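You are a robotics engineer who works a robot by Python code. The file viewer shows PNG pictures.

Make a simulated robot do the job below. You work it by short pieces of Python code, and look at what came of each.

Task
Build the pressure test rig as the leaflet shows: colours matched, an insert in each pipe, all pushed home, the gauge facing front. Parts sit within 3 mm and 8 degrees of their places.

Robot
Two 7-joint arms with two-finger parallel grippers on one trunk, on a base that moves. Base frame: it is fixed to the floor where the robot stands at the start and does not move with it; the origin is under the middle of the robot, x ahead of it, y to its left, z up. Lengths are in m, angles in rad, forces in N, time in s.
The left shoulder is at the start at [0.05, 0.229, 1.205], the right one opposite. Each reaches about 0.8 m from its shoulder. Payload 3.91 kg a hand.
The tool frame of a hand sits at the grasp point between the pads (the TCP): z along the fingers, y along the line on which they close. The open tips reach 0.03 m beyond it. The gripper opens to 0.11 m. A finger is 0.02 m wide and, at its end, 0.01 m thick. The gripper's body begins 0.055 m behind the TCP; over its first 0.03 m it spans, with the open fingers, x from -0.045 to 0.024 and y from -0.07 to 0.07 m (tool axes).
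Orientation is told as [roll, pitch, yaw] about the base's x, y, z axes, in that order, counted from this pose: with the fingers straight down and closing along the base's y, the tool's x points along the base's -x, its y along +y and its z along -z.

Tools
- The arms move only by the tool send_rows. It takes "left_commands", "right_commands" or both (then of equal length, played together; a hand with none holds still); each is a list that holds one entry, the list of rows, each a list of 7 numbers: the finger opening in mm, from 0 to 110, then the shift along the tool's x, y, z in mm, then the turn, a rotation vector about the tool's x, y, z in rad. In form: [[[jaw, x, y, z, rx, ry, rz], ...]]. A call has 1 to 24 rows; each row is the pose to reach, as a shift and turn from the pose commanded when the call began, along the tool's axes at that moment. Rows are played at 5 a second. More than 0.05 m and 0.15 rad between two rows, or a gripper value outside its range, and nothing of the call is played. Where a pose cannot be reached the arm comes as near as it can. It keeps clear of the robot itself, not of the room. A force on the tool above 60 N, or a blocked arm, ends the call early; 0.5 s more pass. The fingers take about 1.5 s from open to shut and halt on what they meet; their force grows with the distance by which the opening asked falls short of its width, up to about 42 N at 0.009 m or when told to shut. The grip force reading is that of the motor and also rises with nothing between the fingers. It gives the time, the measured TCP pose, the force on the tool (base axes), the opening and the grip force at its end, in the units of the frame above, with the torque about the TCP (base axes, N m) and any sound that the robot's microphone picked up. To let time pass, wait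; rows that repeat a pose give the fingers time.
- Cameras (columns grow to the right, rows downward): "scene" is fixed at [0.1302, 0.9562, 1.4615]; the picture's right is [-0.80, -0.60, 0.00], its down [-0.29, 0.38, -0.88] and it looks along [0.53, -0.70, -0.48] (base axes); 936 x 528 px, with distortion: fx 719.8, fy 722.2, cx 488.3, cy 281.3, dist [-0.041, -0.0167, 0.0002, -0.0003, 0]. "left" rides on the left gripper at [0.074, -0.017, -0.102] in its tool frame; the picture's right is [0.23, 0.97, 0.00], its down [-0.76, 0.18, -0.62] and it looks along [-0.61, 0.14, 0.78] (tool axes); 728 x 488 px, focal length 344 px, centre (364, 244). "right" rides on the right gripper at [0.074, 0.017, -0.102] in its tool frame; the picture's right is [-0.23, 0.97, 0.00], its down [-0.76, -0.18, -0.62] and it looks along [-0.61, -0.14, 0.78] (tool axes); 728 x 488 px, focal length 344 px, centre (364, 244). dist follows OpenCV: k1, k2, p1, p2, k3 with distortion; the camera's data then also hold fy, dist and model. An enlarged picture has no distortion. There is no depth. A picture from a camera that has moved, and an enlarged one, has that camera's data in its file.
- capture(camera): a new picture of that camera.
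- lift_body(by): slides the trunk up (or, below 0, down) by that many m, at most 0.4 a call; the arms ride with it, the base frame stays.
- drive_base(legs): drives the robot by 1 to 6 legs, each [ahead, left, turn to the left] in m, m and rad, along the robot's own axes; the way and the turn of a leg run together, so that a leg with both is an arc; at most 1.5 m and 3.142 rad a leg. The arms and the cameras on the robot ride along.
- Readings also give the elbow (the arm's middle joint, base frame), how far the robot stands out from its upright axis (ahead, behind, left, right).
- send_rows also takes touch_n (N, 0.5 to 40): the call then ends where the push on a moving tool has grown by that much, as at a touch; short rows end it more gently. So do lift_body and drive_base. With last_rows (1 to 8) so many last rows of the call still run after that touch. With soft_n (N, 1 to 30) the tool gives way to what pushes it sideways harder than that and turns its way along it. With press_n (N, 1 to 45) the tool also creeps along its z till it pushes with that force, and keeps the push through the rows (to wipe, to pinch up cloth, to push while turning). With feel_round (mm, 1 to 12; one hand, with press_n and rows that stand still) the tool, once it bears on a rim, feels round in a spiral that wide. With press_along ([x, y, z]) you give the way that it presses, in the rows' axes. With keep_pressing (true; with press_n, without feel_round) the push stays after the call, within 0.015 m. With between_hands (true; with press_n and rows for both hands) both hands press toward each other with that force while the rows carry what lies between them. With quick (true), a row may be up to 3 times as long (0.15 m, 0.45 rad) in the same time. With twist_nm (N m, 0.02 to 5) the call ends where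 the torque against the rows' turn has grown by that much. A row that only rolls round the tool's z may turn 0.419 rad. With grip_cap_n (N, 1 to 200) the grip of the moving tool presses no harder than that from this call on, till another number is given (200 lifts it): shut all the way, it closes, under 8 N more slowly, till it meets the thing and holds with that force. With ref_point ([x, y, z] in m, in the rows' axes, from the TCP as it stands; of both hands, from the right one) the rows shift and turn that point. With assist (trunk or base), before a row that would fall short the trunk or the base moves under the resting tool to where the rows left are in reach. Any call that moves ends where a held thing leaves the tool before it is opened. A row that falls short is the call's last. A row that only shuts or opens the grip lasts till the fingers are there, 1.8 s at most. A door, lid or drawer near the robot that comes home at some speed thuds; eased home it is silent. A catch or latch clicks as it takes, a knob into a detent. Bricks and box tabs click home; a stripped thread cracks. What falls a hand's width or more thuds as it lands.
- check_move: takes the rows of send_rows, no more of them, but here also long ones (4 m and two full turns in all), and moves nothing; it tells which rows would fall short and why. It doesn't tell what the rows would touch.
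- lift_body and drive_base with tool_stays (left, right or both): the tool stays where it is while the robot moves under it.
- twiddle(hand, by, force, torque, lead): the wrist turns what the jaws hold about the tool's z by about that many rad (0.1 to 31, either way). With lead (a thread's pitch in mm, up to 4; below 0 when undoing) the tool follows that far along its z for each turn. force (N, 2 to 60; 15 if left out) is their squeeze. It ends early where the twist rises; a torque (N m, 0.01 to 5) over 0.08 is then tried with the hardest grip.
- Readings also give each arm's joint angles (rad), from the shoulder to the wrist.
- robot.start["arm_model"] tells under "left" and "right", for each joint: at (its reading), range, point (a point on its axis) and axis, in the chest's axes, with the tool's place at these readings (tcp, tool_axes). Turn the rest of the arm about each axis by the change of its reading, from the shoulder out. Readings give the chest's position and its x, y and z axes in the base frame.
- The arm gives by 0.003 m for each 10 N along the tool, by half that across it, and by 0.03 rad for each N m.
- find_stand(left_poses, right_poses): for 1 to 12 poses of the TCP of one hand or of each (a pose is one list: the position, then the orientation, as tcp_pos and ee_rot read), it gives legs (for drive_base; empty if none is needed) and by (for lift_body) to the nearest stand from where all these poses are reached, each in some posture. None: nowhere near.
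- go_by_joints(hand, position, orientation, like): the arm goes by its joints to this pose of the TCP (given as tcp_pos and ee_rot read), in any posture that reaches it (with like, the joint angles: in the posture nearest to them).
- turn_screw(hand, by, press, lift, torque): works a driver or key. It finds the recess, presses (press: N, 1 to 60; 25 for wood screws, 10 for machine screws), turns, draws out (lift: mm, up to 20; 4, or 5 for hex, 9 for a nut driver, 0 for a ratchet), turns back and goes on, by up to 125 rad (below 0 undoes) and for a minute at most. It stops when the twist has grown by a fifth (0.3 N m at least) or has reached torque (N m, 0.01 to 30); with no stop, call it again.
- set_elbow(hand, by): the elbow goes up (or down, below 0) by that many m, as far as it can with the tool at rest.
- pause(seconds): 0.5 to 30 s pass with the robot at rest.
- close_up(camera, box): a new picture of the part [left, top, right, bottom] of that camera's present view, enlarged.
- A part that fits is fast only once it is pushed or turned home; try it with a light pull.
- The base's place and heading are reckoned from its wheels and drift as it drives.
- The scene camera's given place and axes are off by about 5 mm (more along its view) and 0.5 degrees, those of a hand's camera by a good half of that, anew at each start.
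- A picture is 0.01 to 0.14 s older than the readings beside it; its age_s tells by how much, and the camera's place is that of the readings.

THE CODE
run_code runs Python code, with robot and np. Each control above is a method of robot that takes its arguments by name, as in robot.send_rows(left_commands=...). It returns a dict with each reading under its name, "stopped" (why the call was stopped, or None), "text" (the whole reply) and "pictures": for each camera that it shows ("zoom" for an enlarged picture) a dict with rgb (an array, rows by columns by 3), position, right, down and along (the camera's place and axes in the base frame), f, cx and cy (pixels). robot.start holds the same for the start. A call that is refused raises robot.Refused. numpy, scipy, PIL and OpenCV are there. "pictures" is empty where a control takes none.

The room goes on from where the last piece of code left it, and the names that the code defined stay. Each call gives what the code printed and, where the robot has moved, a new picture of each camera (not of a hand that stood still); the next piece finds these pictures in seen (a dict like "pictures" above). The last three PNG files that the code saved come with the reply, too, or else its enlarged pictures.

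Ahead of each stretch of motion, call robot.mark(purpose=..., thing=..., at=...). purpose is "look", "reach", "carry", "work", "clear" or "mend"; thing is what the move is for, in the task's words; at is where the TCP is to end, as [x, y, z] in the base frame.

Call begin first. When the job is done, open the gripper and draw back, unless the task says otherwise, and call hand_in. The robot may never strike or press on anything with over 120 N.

Request:
begin()

```text
The code runs in /workdir/runs/start0.
time_s: 0.0
left_tcp_pos: [0.3272, 0.256, 1.0979]
left_ee_rot: [-0.002, 0.0, -0.001]
left_wrist_force: [1.4, -0.3, 0.3]
left_wrist_torque: [-0.02, 0.0, -0.03]
left_width: 0.11
left_grasp_force: 0.0
left_joint angles: [-0.386, 2.204, 0.518, 2.281, -1.08, 1.239, -2.231]
left_elbow: [0.1352, 0.4727, 1.373]
right_tcp_pos: [0.4087, -0.0774, 1.1347]
right_ee_rot: [-0.002, 0.0, 0.0]
right_wrist_force: [0.7, 0.2, -0.1]
right_wrist_torque: [-0.03, -0.04, 0.0]
right_width: 0.1102
right_grasp_force: 0.1
right_joint angles: [1.707, 0.487, -1.346, 1.812, -1.381, 1.82, -1.78]
right_elbow: [0.3313, -0.3578, 1.2465]
trunk travel left (down, up): [-0.425, 0.078]
robot x, y, heading: [0.0021, -0.0027, -0.006]
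stands out: [0.454, 0.295, 0.546, 0.418]
chest position: [0.0012, 0.0005, 1.2049]
chest axes: [[1.0, 0.0, 0.0], [0.0, 1.0, 0.0], [0.0, 0.0, 1.0]]
at 0 s; pictures: scene, right, left
```

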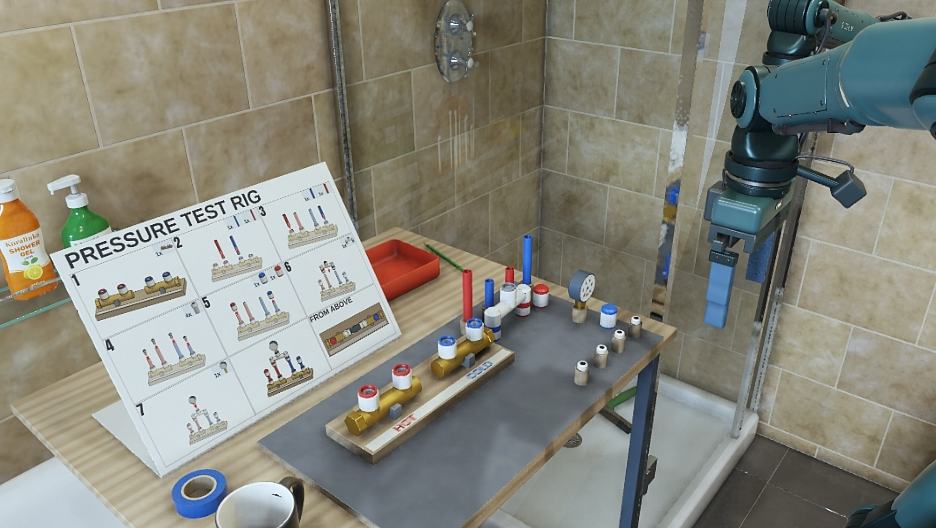

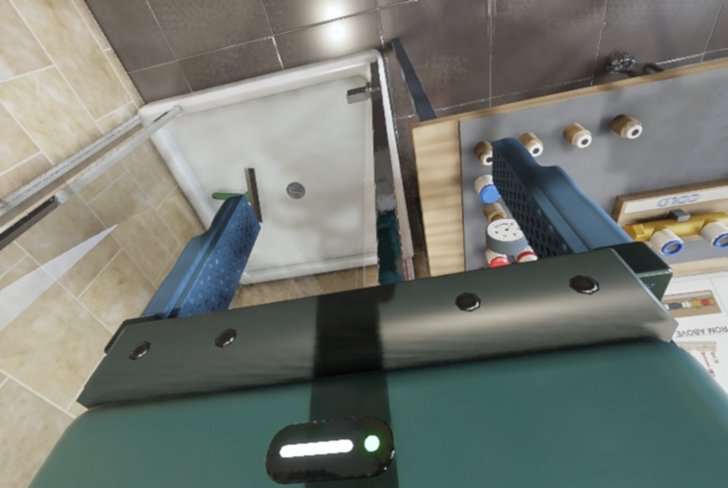

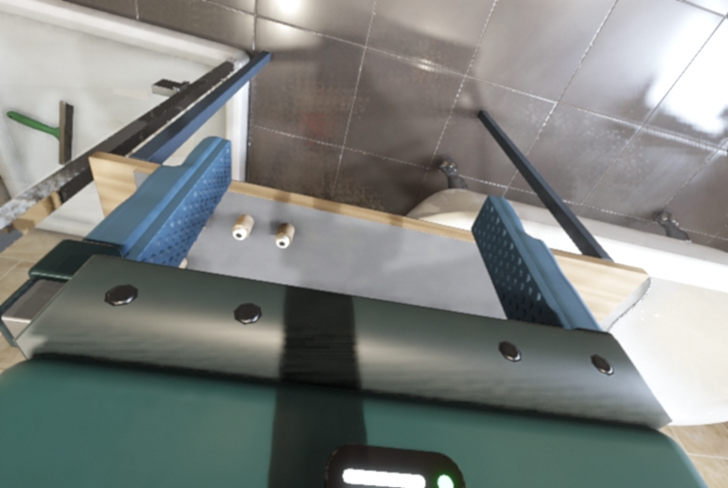

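```python
from PIL import Image
import os
print(os.getcwd())
print({k:(v if k!='pictures' and k!='text' else None) for k,v in robot.start.items()})
def save(p,name):
    Image.fromarray(np.asarray(p['rgb']).astype(np.uint8)).save(name)
Z={}
def zoom(cam,box,name):
    r=robot.close_up(camera=cam,box=box)
    p=r['pictures']['zoom']; Z[name]=p
    save(p,name+'.png')
    print(name,p['rgb'].shape,{k:v for k,v in p.items() if k!='rgb'})
    return p
zoom('scene',[40,150,420,480],'leaf')
zoom('scene',[440,220,680,400],'parts')
zoom('scene',[310,300,530,480],'board')
```

```text
/workdir/runs/start0
{'stopped': None, 'text': None, 'time_s': 0.0, 'left_tcp_pos': [0.3272, 0.256, 1.0979], 'left_ee_rot': [-0.002, 0.0, -0.001], 'left_wrist_force': [1.4, -0.3, 0.3], 'left_wrist_torque': [-0.02, 0.0, -0.03], 'left_width': 0.11, 'left_grasp_force': 0.0, 'left_joint angles': [-0.386, 2.204, 0.518, 2.281, -1.08, 1.239, -2.231], 'left_elbow': [0.1352, 0.4727, 1.373], 'right_tcp_pos': [0.4087, -0.0774, 1.1347], 'right_ee_rot': [-0.002, 0.0, 0.0], 'right_wrist_force': [0.7, 0.2, -0.1], 'right_wrist_torque': [-0.03, -0.04, 0.0], 'right_width': 0.1102, 'right_grasp_force': 0.1, 'right_joint angles': [1.707, 0.487, -1.346, 1.812, -1.381, 1.82, -1.78], 'right_elbow': [0.3313, -0.3578, 1.2465], 'trunk travel left (down, up)': [-0.425, 0.078], 'robot x, y, heading': [0.0021, -0.0027, -0.006], 'stands out': [0.454, 0.295, 0.546, 0.418], 'chest position': [0.0012, 0.0005, 1.2049], 'chest axes': [[1.0, 0.0, 0.0], [0.0, 1.0, 0.0], [0.0, 0.0, 1.0]], 'pictures': None, 'arm_model': {'left': {'at': [-0.38537, 2.20383, 0.51836, 2.28027, -1.08071, 1.23883, -2.23123], 'range': [[-1.15192, 2.96706], [-0.40143, 2.56563], [-2.56563, 2.56563], [0.03491, 2.51327], [-2.86234, 2.86234], [-2.00713, 2.00713], [-3.00197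, 3.00197]], 'point': [[0.05, 0.1646, 0.0], [0.05, 0.229, 0.0], [0.0707, 0.304, 0.051], [0.138, 0.4731, 0.1708], [0.2095, 0.4097, 0.1486], [0.3278, 0.2572, 0.0825], [0.3278, 0.2571, 0.0275]], 'axis': [[0.0, -1.0, 0.0], [0.9267, 0.0, -0.3759], [-0.2224, -0.8063, -0.5482], [0.1958, 0.5138, -0.8352], [-0.5797, 0.7476, 0.324], [0.79, 0.6131, -0.0012], [-0.0003, 0.0023, 1.0]], 'slides': [False, False, False, False, False, False, False], 'tcp': [0.3278, 0.2568, -0.1075], 'tool_axes': [[-1.0, 0.0005, -0.0003], [0.0005, 1.0, -0.0023], [0.0003, -0.0023, -1.0]]}, 'right': {'at': [1.70658, 0.48677, -1.3453, 1.81095, -1.38038, 1.82108, -1.77971], 'range': [[-1.15192, 2.96706], [-0.40143, 2.56563], [-2.56563, 2.56563], [0.03491, 2.51327], [-2.86234, 2.86234], [-2.00713, 2.00713], [-3.00197, 3.00197]], 'point': [[0.05, -0.1646, 0.0], [0.05, -0.229, 0.0], [0.1314, -0.2725, 0.0111], [0.3299, -0.3568, 0.0427], [0.3682, -0.2708, 0.0701], [0.4092, -0.0774, 0.1204], [0.4092, -0.0774, 0.0654]], 'axis': [[0.0, -1.0, 0.0], [0.1353, 0.0, -0.9908], [0.8757, -0.4678, 0.1196], [-0.2355, -0.1975, 0.9516], [0.2011, 0.948, 0.2466], [-0.9782, 0.2075, -0.0001], [-0.0002, -0.0011, -1.0]], 'slides': [False, False, False, False, False, False, False], 'tcp': [0.4092, -0.0776, -0.0696], 'tool_axes': [[-1.0, 0.0001, 0.0002], [0.0001, 1.0, -0.0011], [-0.0002, -0.0011, -1.0]]}}}
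leaf (526, 936, 3) {'position': array([0.1302, 0.9562, 1.4615]), 'right': array([-0.7974, -0.6034,  0.    ]), 'down': array([-0.2903,  0.3836, -0.8767]), 'along': array([ 0.529 , -0.6991, -0.481 ]), 'f': 1125.0, 'cx': 809.1, 'cy': 208.8, 'age_s': 0.087}
parts (526, 936, 3) {'position': array([0.1302, 0.9562, 1.4615]), 'right': array([-0.7974, -0.6034,  0.    ]), 'down': array([-0.2903,  0.3836, -0.8767]), 'along': array([ 0.529 , -0.6991, -0.481 ]), 'f': 2100.4, 'cx': 257.5, 'cy': 178.9, 'age_s': 0.087}
board (526, 936, 3) {'position': array([0.1302, 0.9562, 1.4615]), 'right': array([-0.7974, -0.6034,  0.    ]), 'down': array([-0.2903,  0.3836, -0.8767]), 'along': array([ 0.529 , -0.6991, -0.481 ]), 'f': 2096.2, 'cx': 668.0, 'cy': -54.4, 'age_s': 0.087}
at 0 s; pictures: leaf.png, parts.png, board.png
```

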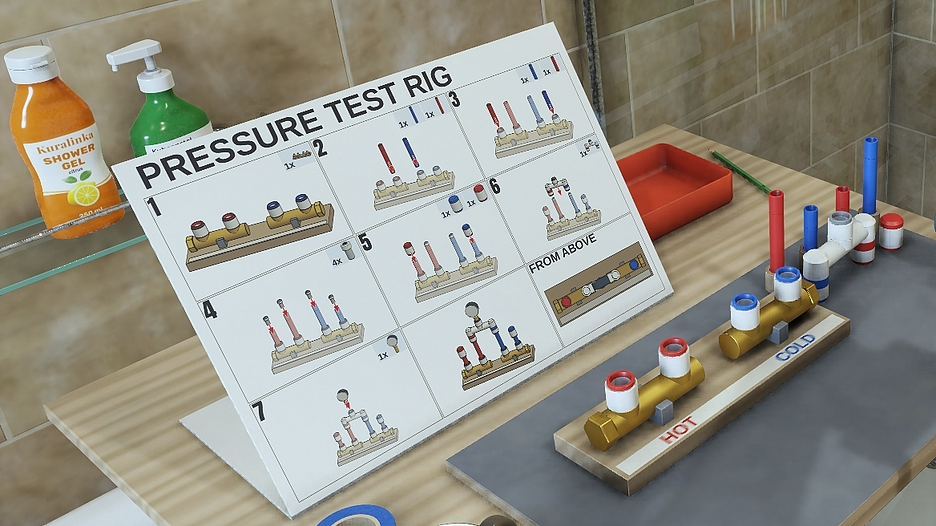

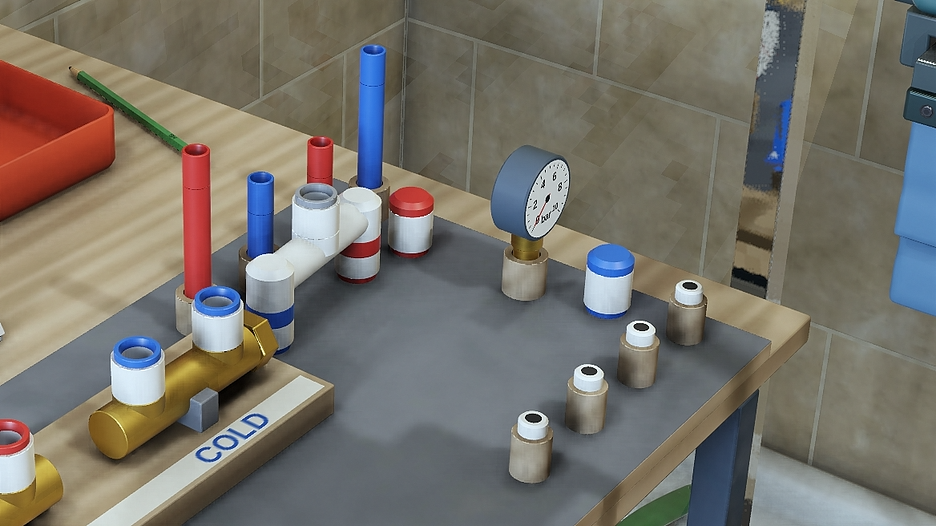

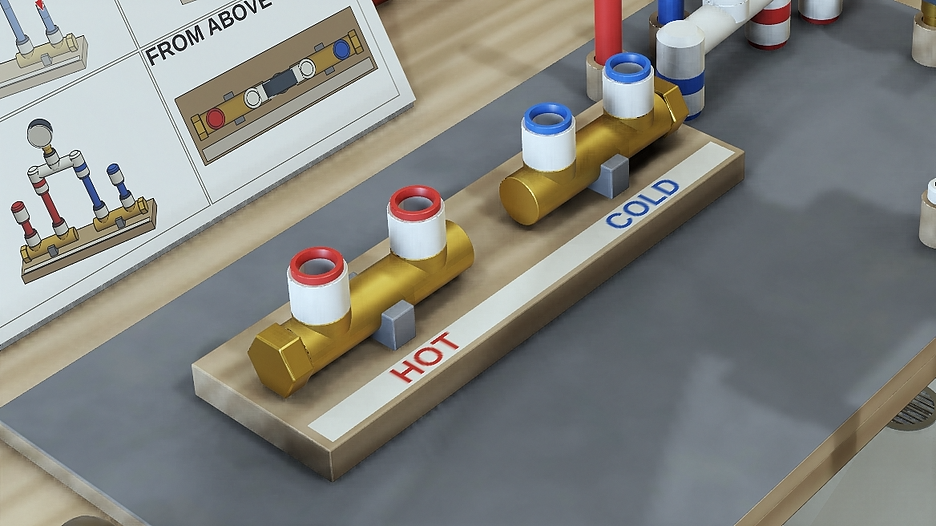

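```python
zoom('scene',[170,200,330,290],'l1')
zoom('scene',[125,290,305,392],'l2')
zoom('scene',[240,320,400,410],'l3')
```

```text
l1 (526, 936, 3) {'position': array([0.1302, 0.9562, 1.4615]), 'right': array([-0.7974, -0.6034,  0.    ]), 'down': array([-0.2903,  0.3836, -0.8767]), 'along': array([ 0.529 , -0.6991, -0.481 ]), 'f': 4143.5, 'cx': 1848.9, 'cy': 473.3, 'age_s': 0.087}
l2 (526, 936, 3) {'position': array([0.1302, 0.9562, 1.4615]), 'right': array([-0.7974, -0.6034,  0.    ]), 'down': array([-0.2903,  0.3836, -0.8767]), 'along': array([ 0.529 , -0.6991, -0.481 ]), 'f': 3658.7, 'cx': 1870.1, 'cy': -43.2, 'age_s': 0.087}
l3 (526, 936, 3) {'position': array([0.1302, 0.9562, 1.4615]), 'right': array([-0.7974, -0.6034,  0.    ]), 'down': array([-0.2903,  0.3836, -0.8767]), 'along': array([ 0.529 , -0.6991, -0.481 ]), 'f': 4173.1, 'cx': 1448.4, 'cy': -223.2, 'age_s': 0.087}
at 0 s; pictures: l1.png, l2.png, l3.png
```

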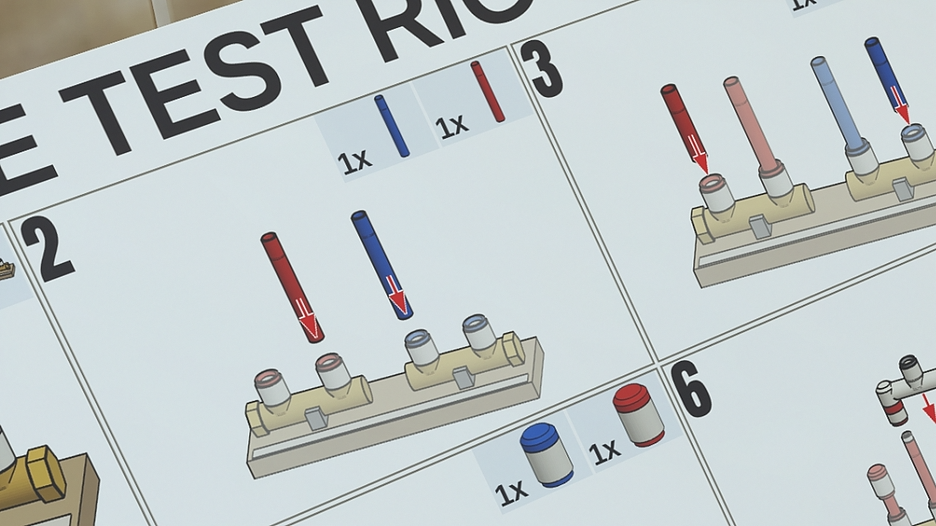

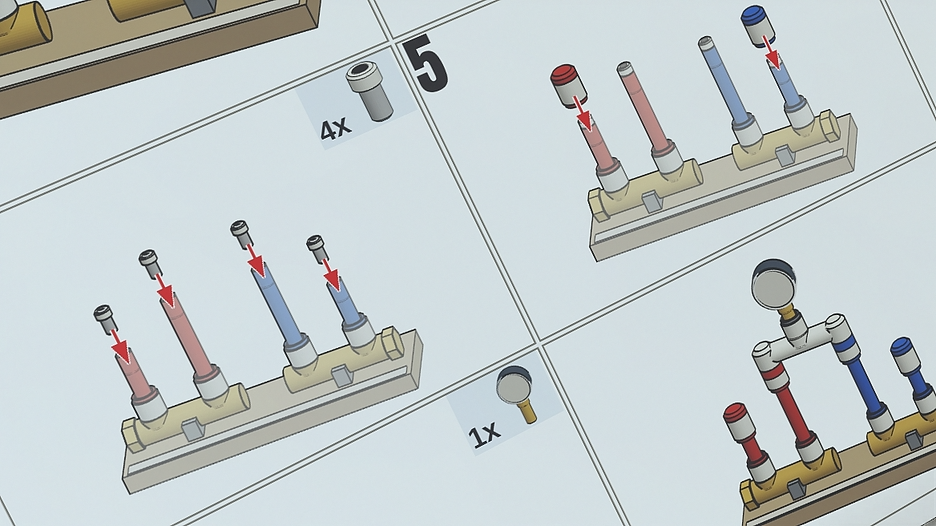

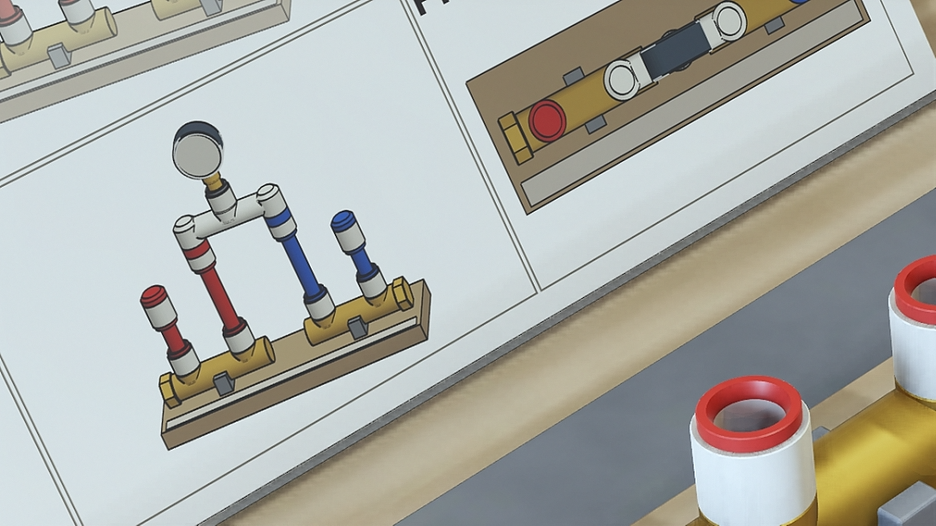

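```python
zoom('scene',[240,175,380,255],'l4')
zoom('scene',[260,230,400,310],'l5')
zoom('scene',[140,360,300,450],'l6')
```

```text
l4 (526, 936, 3) {'position': array([0.1302, 0.9562, 1.4615]), 'right': array([-0.7974, -0.6034,  0.    ]), 'down': array([-0.2903,  0.3836, -0.8767]), 'along': array([ 0.529 , -0.6991, -0.481 ]), 'f': 4705.6, 'cx': 1638.7, 'cy': 697.2, 'age_s': 0.087}
l5 (526, 936, 3) {'position': array([0.1302, 0.9562, 1.4615]), 'right': array([-0.7974, -0.6034,  0.    ]), 'down': array([-0.2903,  0.3836, -0.8767]), 'along': array([ 0.529 , -0.6991, -0.481 ]), 'f': 4726.4, 'cx': 1510.9, 'cy': 337.0, 'age_s': 0.087}
l6 (526, 936, 3) {'position': array([0.1302, 0.9562, 1.4615]), 'right': array([-0.7974, -0.6034,  0.    ]), 'down': array([-0.2903,  0.3836, -0.8767]), 'along': array([ 0.529 , -0.6991, -0.481 ]), 'f': 4107.6, 'cx': 2014.1, 'cy': -447.6, 'age_s': 0.087}
at 0 s; pictures: l4.png, l5.png, l6.png
```

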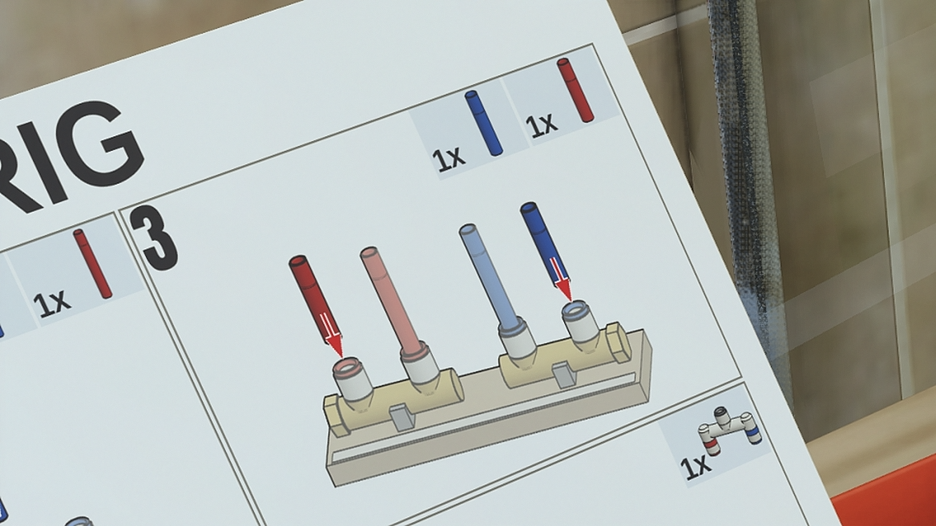

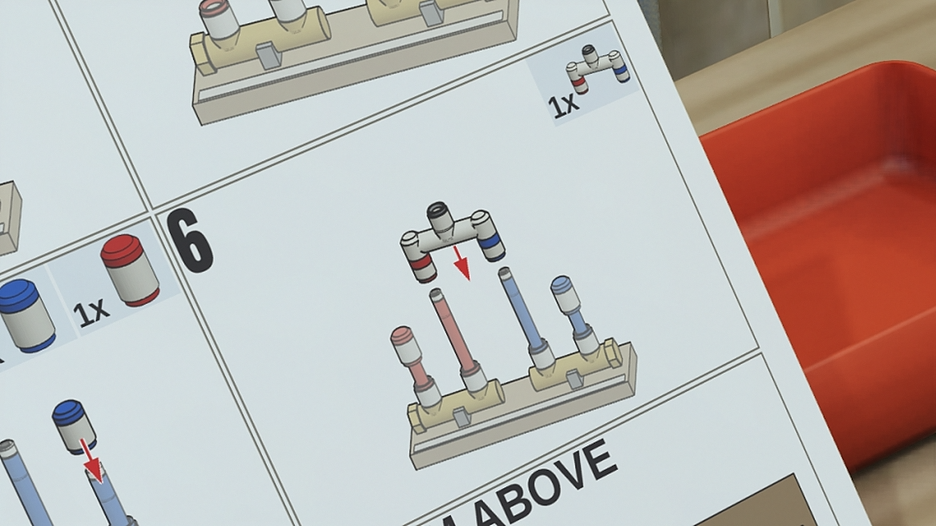

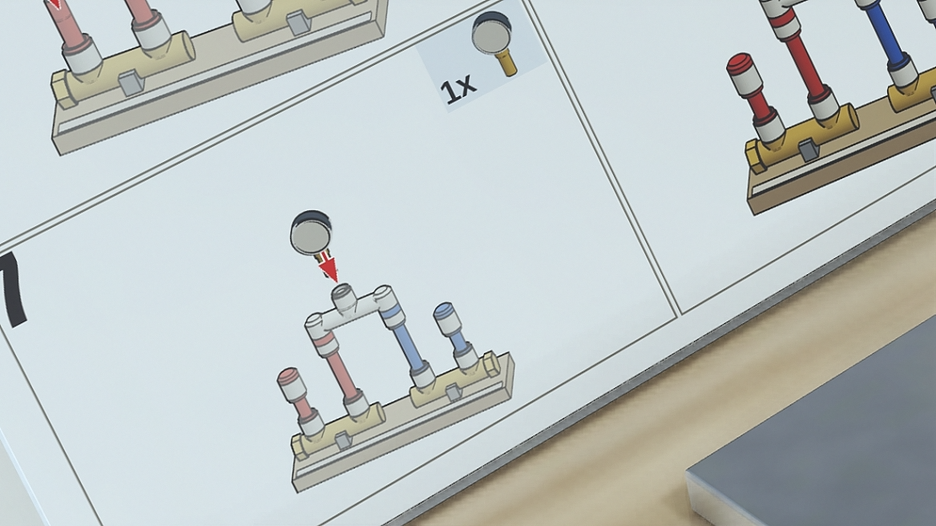

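```python
zoom('scene',[440,225,600,335],'p1')
zoom('scene',[530,300,690,390],'p2')
zoom('scene',[530,260,650,335],'p3')
```

```text
p1 (526, 936, 3) {'position': array([0.1302, 0.9562, 1.4615]), 'right': array([-0.7974, -0.6034,  0.    ]), 'down': array([-0.2903,  0.3836, -0.8767]), 'along': array([ 0.529 , -0.6991, -0.481 ]), 'f': 3447.5, 'cx': 315.6, 'cy': 269.1, 'age_s': 0.087}
p2 (526, 936, 3) {'position': array([0.1302, 0.9562, 1.4615]), 'right': array([-0.7974, -0.6034,  0.    ]), 'down': array([-0.2903,  0.3836, -0.8767]), 'along': array([ 0.529 , -0.6991, -0.481 ]), 'f': 4184.5, 'cx': -242.4, 'cy': -107.6, 'age_s': 0.087}
p3 (526, 936, 3) {'position': array([0.1302, 0.9562, 1.4615]), 'right': array([-0.7974, -0.6034,  0.    ]), 'down': array([-0.2903,  0.3836, -0.8767]), 'along': array([ 0.529 , -0.6991, -0.481 ]), 'f': 5050.9, 'cx': -247.2, 'cy': 149.2, 'age_s': 0.087}
at 0 s; pictures: p1.png, p2.png, p3.png
```

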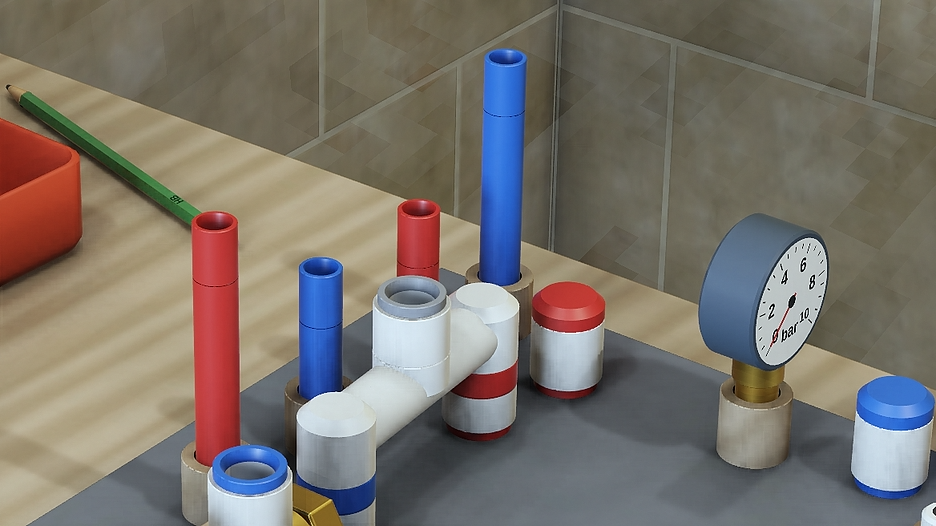

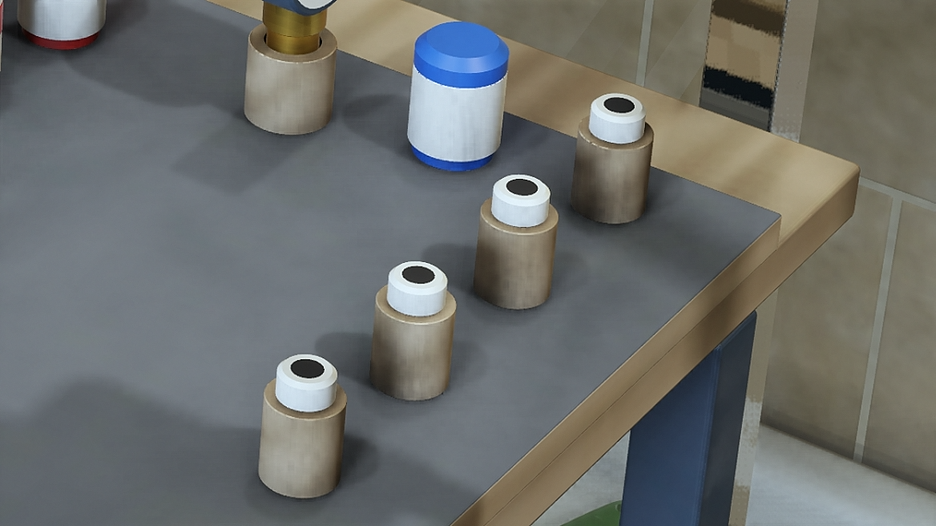

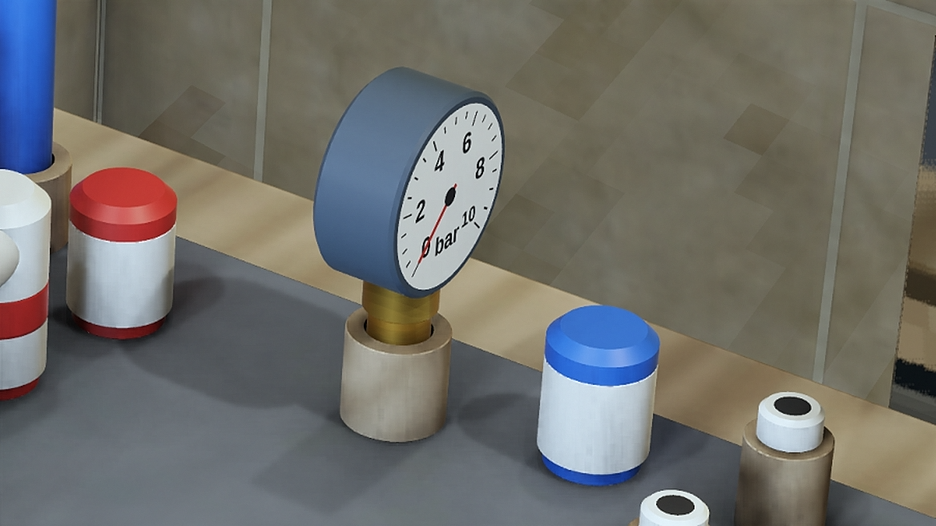

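```python
zoom('right',[440,90,660,280],'r1')
zoom('right',[600,150,728,290],'r2')
zoom('left',[170,180,330,280],'lf1')
```

```text
r1 (488, 728, 3) {'position': array([ 0.3349, -0.0607,  1.2371]), 'right': array([ 0.2263,  0.974 , -0.001 ]), 'down': array([ 0.761 , -0.1761,  0.6245]), 'along': array([ 0.6081, -0.142 , -0.7811]), 'f': 882.9, 'cx': -113.7, 'cy': 395.5, 'age_s': 0.104}
r2 (488, 728, 3) {'position': array([ 0.3349, -0.0607,  1.2371]), 'right': array([ 0.2263,  0.974 , -0.001 ]), 'down': array([ 0.761 , -0.1761,  0.6245]), 'along': array([ 0.6081, -0.142 , -0.7811]), 'f': 1198.2, 'cx': -540.8, 'cy': 327.7, 'age_s': 0.104}
lf1 (488, 728, 3) {'position': array([0.2535, 0.2387, 1.1997]), 'right': array([-0.2272,  0.9739, -0.003 ]), 'down': array([0.7614, 0.1796, 0.6228]), 'along': array([ 0.6071,  0.1393, -0.7823]), 'f': 1564.0, 'cx': 882.7, 'cy': 307.7, 'age_s': 0.11}
at 0 s; pictures: r1.png, r2.png, lf1.png
```

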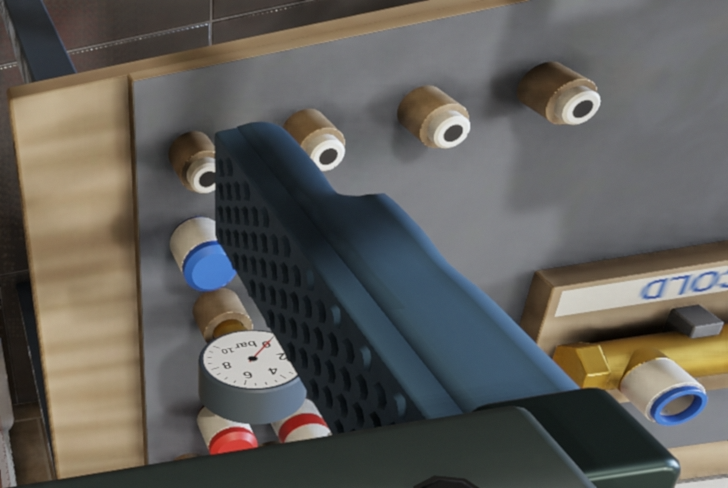

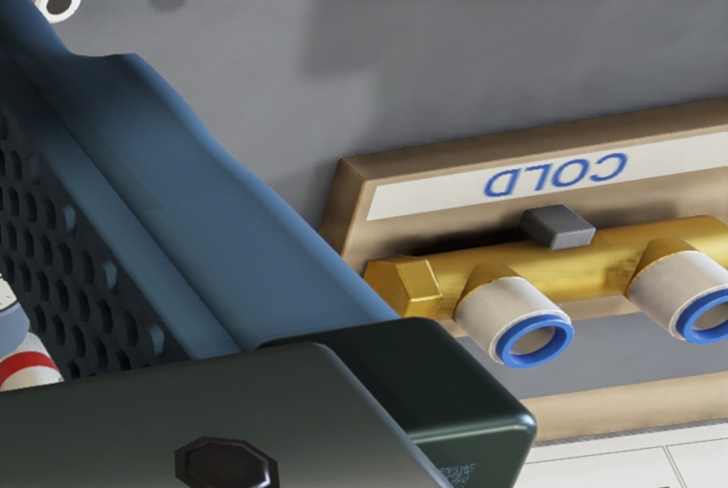

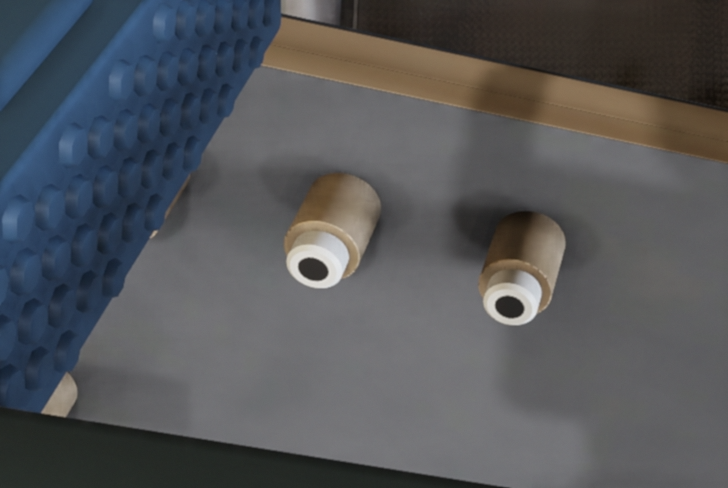

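```python
def ray(p,u,v):
    d=np.array(p['along'])+np.array(p['right'])*(u-p['cx'])/p['f']+np.array(p['down'])*(v-p['cy'])/p['f']
    return np.array(p['position']),d/np.linalg.norm(d)
def tri(obs):
    A=np.zeros((3,3));b=np.zeros(3);rs=[]
    for n,u,v in obs:
        o,d=ray(Z[n] if isinstance(n,str) else n,u,v);M=np.eye(3)-np.outer(d,d);A+=M;b+=M@o;rs.append((o,M))
    x=np.linalg.solve(A,b)
    return x,[round(np.linalg.norm(M@(x-o))*1000,1) for o,M in rs]
def onz(n,u,v,z):
    o,d=ray(Z[n] if isinstance(n,str) else n,u,v);return o+d*(z-o[2])/d[2]
def proj(n,x):
    p=Z[n] if isinstance(n,str) else n
    d=np.array(x)-p['position'];z=d@p['along']
    return np.array([p['cx']+p['f']*(d@p['right'])/z,p['cy']+p['f']*(d@p['down'])/z])
np.set_printoptions(precision=4,suppress=True)
print('i1',tri([('p2',307,368),('r1',583,108),('lf1',510,307)]),tri([('r1',583,108),('lf1',510,307)]))
print('i2',tri([('p2',418,274),('r1',453,132),('lf1',313,269)]),tri([('r1',453,132),('lf1',313,269)]))
print('i3',tri([('p2',521,187),('r1',329,156)]))
print('i4',tri([('p2',619,104),('r1',207,179)]))
print('co',tri([('board',628,66),('r2',534,342)]))
print('gauge hub',tri([('p3',450,196),('r1',253,358)]))
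print('bluecap',tri([('p3',602,327),('r1',209,270)]))
print('mat corner',tri([('p2',781,215),('r1',130,75)]))
print('table corner',tri([('p2',860,165),('r1',9,98)]))
print('board corner',tri([('board',744,152),('r2',362,183)]))
```

```text
i1 (array([0.5367, 0.1982, 0.8636]), [np.float64(3.0), np.float64(2.2), np.float64(0.9)]) (array([0.5391, 0.1988, 0.8627]), [np.float64(0.6), np.float64(0.6)])
i2 (array([0.5352, 0.1456, 0.8639]), [np.float64(3.1), np.float64(2.2), np.float64(1.1)]) (array([0.5376, 0.1459, 0.8632]), [np.float64(0.5), np.float64(0.5)])
i3 (array([0.5336, 0.0931, 0.864 ]), [np.float64(3.0), np.float64(3.0)])
i4 (array([0.5321, 0.0403, 0.8645]), [np.float64(3.2), np.float64(3.2)])
co (array([0.6877, 0.2541, 0.902 ]), [np.float64(1.4), np.float64(1.4)])
gauge hub (array([0.6148, 0.0529, 0.8957]), [np.float64(2.4), np.float64(2.4)])
bluecap (array([0.5798, 0.0405, 0.8672]), [np.float64(2.3), np.float64(2.3)])
mat corner (array([0.4912, 0.0158, 0.8309]), [np.float64(2.4), np.float64(2.4)])
table corner (array([ 0.4922, -0.039 ,  0.8198]), [np.float64(3.7), np.float64(3.7)])
board corner (array([0.643 , 0.2161, 0.8485]), [np.float64(2.5), np.float64(2.5)])
at 0 s; pictures: none, as the robot has not moved
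```

```python
for n,uv in dict(ho=(317,264),hi=(416,202),ci=(548,117),co=(628,66)).items():
    print(n,onz('board',*uv,0.902))
for n,uv in dict(fl=(331,449),bl=(192,364),fr=(744,152)).items(): print(n,onz('board',*uv,0.8485))
print('board bottom',onz('board',331,479,0.831))
print('redcap base',onz('p1',566,385,0.831),'gauge holder',onz('p1',753,450,0.831),'bluecap',onz('p1',892,484,0.831),'bridge red',onz('p1',479,425,0.831))
for z in (0.92,0.93,0.94,0.95): print(z,'LR',onz('p1',215,220,z),'LB',onz('p1',506,58,z))
for z in (0.88,0.89,0.90): print(z,'SB',onz('p1',321,267,z),'SR',onz('p1',419,208,z))
from scipy.spatial.transform import Rotation as Rot
R0=np.diag([-1.,1,-1])
def Rof(rpy): return Rot.from_euler('xyz',rpy).as_matrix()@R0
last=dict(robot.start)
def cur(): return np.array(last['left_tcp_pos']),Rof(last['left_ee_rot'])
def row(p,R,jaw,base=None):
    p0,Rc=base if base is not None else cur()
    return [float(jaw)]+list(map(float,Rc.T@(np.array(p)-p0)*1000))+list(map(float,Rot.from_matrix(Rc.T@R).as_rotvec()))
for p,yaw in [((0.76,0.2,1.05),0),((0.76,0.05,1.05),0),((0.76,0.05,0.9),0),((0.69,0.44,1.08),0),((0.53,0.04,0.88),0),((0.69,0.12,0.9),1.57),((0.69,0.12,0.9),-1.57),((0.69,0.35,1.1),1.57),((0.69,0.35,1.1),-1.57)]:
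    r=robot.check_move(left_commands=[[row(p,Rof([0,0,yaw]),40)]])
    print(p,yaw,r['text'])
```

```text
ho [0.6936 0.4644 0.902 ]
hi [0.6908 0.4049 0.902 ]
ci [0.6879 0.3152 0.902 ]
co [0.6857 0.2554 0.902 ]
fl [0.651  0.5041 0.8485]
bl [0.7396 0.5025 0.8485]
fr [0.6397 0.218  0.8485]
board bottom [0.6526 0.5044 0.831 ]
redcap base [0.7    0.0545 0.831 ] gauge holder [0.6238 0.0523 0.831 ] bluecap [0.5746 0.0427 0.831 ] bridge red [0.7092 0.096  0.831 ]
0.92 LR [0.7733 0.1622 0.92  ] LB [ 0.7673 -0.0017  0.92  ]
0.93 LR [0.7614 0.1769 0.93  ] LB [0.7555 0.016  0.93  ]
0.94 LR [0.7495 0.1916 0.94  ] LB [0.7437 0.0337 0.94  ]
0.95 LR [0.7377 0.2062 0.95  ] LB [0.732  0.0514 0.95  ]
0.88 SB [0.7691 0.1087 0.88  ] SR [0.7676 0.0517 0.88  ]
0.89 SB [0.7582 0.1232 0.89  ] SR [0.7567 0.0673 0.89  ]
0.9 SB [0.7472 0.1378 0.9   ] SR [0.7457 0.0828 0.9   ]
(0.76, 0.2, 1.05) 0 left hand would fall short: row 1 (row 1: joint 1, 2 at its end (1 is at the shoulder); short by 0.208 m and 0.0 rad; no clear posture reaches the last pose from here; it does with the base 0.2 m ahead and 0.0 to the left; with assist the robot looks for a place from which the rows are in reach)
(0.76, 0.05, 1.05) 0 left hand would fall short: row 1 (row 1: joint 1, 2 at its end (1 is at the shoulder); short by 0.277 m and 0.0 rad; no clear posture reaches the last pose from here; it does with the base 0.2 m ahead and 0.0 to the left; with assist the robot looks for a place from which the rows are in reach)
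(0.76, 0.05, 0.9) 0 left hand would fall short: row 1 (row 1: joint 1, 2 at its end (1 is at the shoulder); short by 0.314 m and 0.0 rad; no clear posture reaches the last pose from here; it does with the base 0.2 m ahead and 0.0 to the left; with assist the robot looks for a place from which the rows are in reach)
(0.69, 0.44, 1.08) 0 left hand would fall short: row 1 (row 1: joint 1, 7 at its end (1 is at the shoulder); short by 0.119 m and 0.0 rad; no clear posture reaches the last pose from here; it does with the base 0.2 m ahead and 0.0 to the left; with assist the robot looks for a place from which the rows are in reach)
(0.53, 0.04, 0.88) 0 left hand would fall short: row 1 (row 1: joint 1, 2 at its end (1 is at the shoulder); short by 0.177 m and 0.0 rad; another posture of the arm reaches the last pose; with assist the robot looks for a place from which the rows are in reach)
(0.69, 0.12, 0.9) 1.57 left hand would fall short: row 1 (row 1: joint 1, 2 at its end (1 is at the shoulder); short by 0.223 m and 0.803 rad; no clear posture reaches the last pose from here; it does with the base 0.1 m ahead and 0.0 to the left; with assist the robot looks for a place from which the rows are in reach)
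(0.69, 0.12, 0.9) -1.57 left hand would fall short: row 1 (row 1: joint 1, 2, 7 at its end (1 is at the shoulder); short by 0.234 m and 0.855 rad; no clear posture reaches the last pose from here; it does with the base 0.1 m ahead and 0.0 to the left; with assist the robot looks for a place from which the rows are in reach)
(0.69, 0.35, 1.1) 1.57 left hand would fall short: row 1 (row 1: joint 1, 2 at its end (1 is at the shoulder); short by 0.098 m and 0.401 rad; no clear posture reaches the last pose from here; it does with the base 0.1 m ahead and 0.0 to the left; it does with the tool turned by [0.0, -0.524, 0.0] rad about the base axes; with assist the robot looks for a place from which the rows are in reach)
(0.69, 0.35, 1.1) -1.57 left hand would fall short: row 1 (row 1: joint 1, 7 at its end (1 is at the shoulder); short by 0.234 m and 0.977 rad; no clear posture reaches the last pose from here; it does with the base 0.1 m ahead and 0.0 to the left; it does with the tool turned by [0.0, -0.524, 0.0] rad about the base axes; with assist the robot looks for a place from which the rows are in reach)
at 0 s; pictures: scene
```

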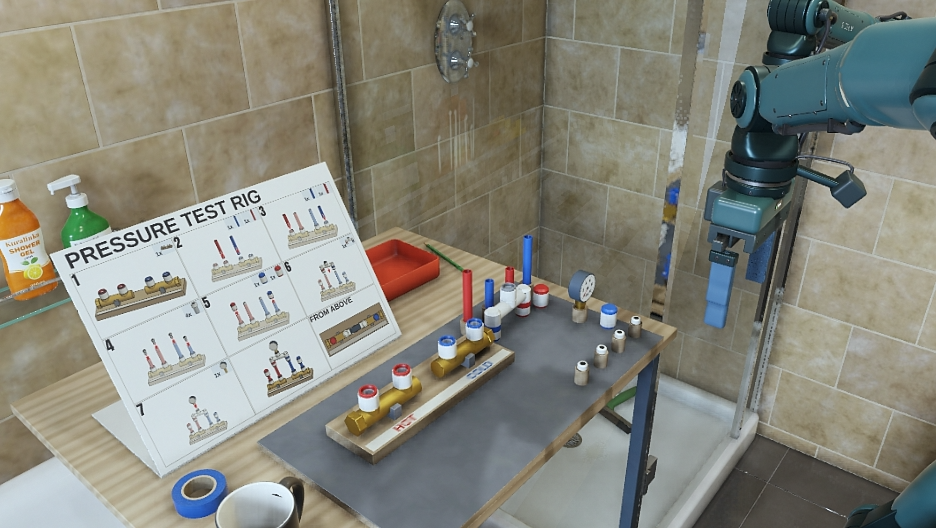

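```python
import cv2
S0=robot.start['pictures']
for k,v in S0.items(): print(k,{a:b for a,b in v.items() if a!='rgb'})
Z['R0']=S0['right'];Z['L0']=S0['left'];Z['S0']=S0['scene']
print('post foot',tri([('R0',375,62),('L0',243,62)]))
print('bracket',tri([('R0',358,95),('L0',165,88)]))
print('leg foot',tri([('R0',395,42),('L0',266,56)]), onz('L0',482,113,0))
print('tray corners',onz('R0',385,52,0.08),onz('R0',140,105,0.08),onz('R0',245,283,0.08))
print('table corners',onz('L0',90,155,0.825),onz('L0',648,275,0.825))
print('tub',onz('L0',410,215,0.55),onz('L0',728,270,0.55),onz('L0',600,235,0.55),'feet',onz('L0',448,168,0),onz('L0',668,218,0))
zoom('scene',[560,0,936,528],'glass')
zoom('right',[250,20,500,300],'glassr')
poses=[[0.76,0.2,1.05,0,0,0],[0.76,0.04,1.05,0,0,0],[0.76,0.04,0.9,0,0,0],[0.69,0.46,1.08,0,0,0],[0.69,0.46,0.95,0,0,0],[0.53,0.04,0.88,0,0,0],[0.53,0.2,0.88,0,0,0],[0.69,0.12,0.9,0,0,1.57],[0.69,0.36,1.1,0,0,-1.57]]
print(robot.find_stand(left_poses=poses)['text'])
print(robot.find_stand(right_poses=poses)['text'])
```

```text
scene {'position': array([0.1302, 0.9562, 1.4615]), 'right': array([-0.7974, -0.6034,  0.    ]), 'down': array([-0.2903,  0.3836, -0.8767]), 'along': array([ 0.529 , -0.6991, -0.481 ]), 'f': 719.8, 'cx': 488.3, 'cy': 281.3, 'fy': 722.2, 'dist': array([-0.041 , -0.0167,  0.0002, -0.0003,  0.    ]), 'model': 'radial', 'age_s': 0.087}
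right {'position': array([ 0.3349, -0.0607,  1.2371]), 'right': array([ 0.2263,  0.974 , -0.001 ]), 'down': array([ 0.761 , -0.1761,  0.6245]), 'along': array([ 0.6081, -0.142 , -0.7811]), 'f': 343.7, 'cx': 364.0, 'cy': 244.0, 'age_s': 0.104}
left {'position': array([0.2535, 0.2387, 1.1997]), 'right': array([-0.2272,  0.9739, -0.003 ]), 'down': array([0.7614, 0.1796, 0.6228]), 'along': array([ 0.6071,  0.1393, -0.7823]), 'f': 343.7, 'cx': 364.0, 'cy': 244.0, 'age_s': 0.11}
post foot (array([ 0.5647, -0.0816,  0.0041]), [np.float64(5.7), np.float64(5.7)])
bracket (array([ 0.5401, -0.1247,  0.4351]), [np.float64(3.9), np.float64(3.9)])
leg foot (array([ 0.5242, -0.0092,  0.0215]), [np.float64(2.6), np.float64(2.6)]) [0.5343 0.715  0.    ]
tray corners [ 0.5364 -0.0444  0.08  ] [ 0.5061 -0.851   0.08  ] [ 1.3391 -0.8744  0.08  ]
table corners [ 0.4888 -0.0335  0.825 ] [0.5045 0.7325 0.825 ]
tub [0.6521 0.4367 0.55  ] [0.6267 1.2808 0.55  ] [0.6034 0.8906 0.55  ] feet [0.7528 0.6786 0.    ] [0.756 1.662 0.   ]
glass (526, 936, 3) {'position': array([0.1302, 0.9562, 1.4615]), 'right': array([-0.7974, -0.6034,  0.    ]), 'down': array([-0.2903,  0.3836, -0.8767]), 'along': array([ 0.529 , -0.6991, -0.481 ]), 'f': 698.7, 'cx': 433.3, 'cy': 280.4, 'age_s': 0.087}
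glassr (488, 728, 3) {'position': array([ 0.3349, -0.0607,  1.2371]), 'right': array([ 0.2263,  0.974 , -0.001 ]), 'down': array([ 0.761 , -0.1761,  0.6245]), 'along': array([ 0.6081, -0.142 , -0.7811]), 'f': 599.1, 'cx': 344.8, 'cy': 390.4, 'age_s': 0.104}
legs: [[0.15, 0.0, 0.0], [0.0, 0.0, -0.524]]
by: 0.0
legs: [[0.3, 0.375, 0.0]]
by: 0.0
at 0 s; pictures: scene, glass.png, glassr.png
```

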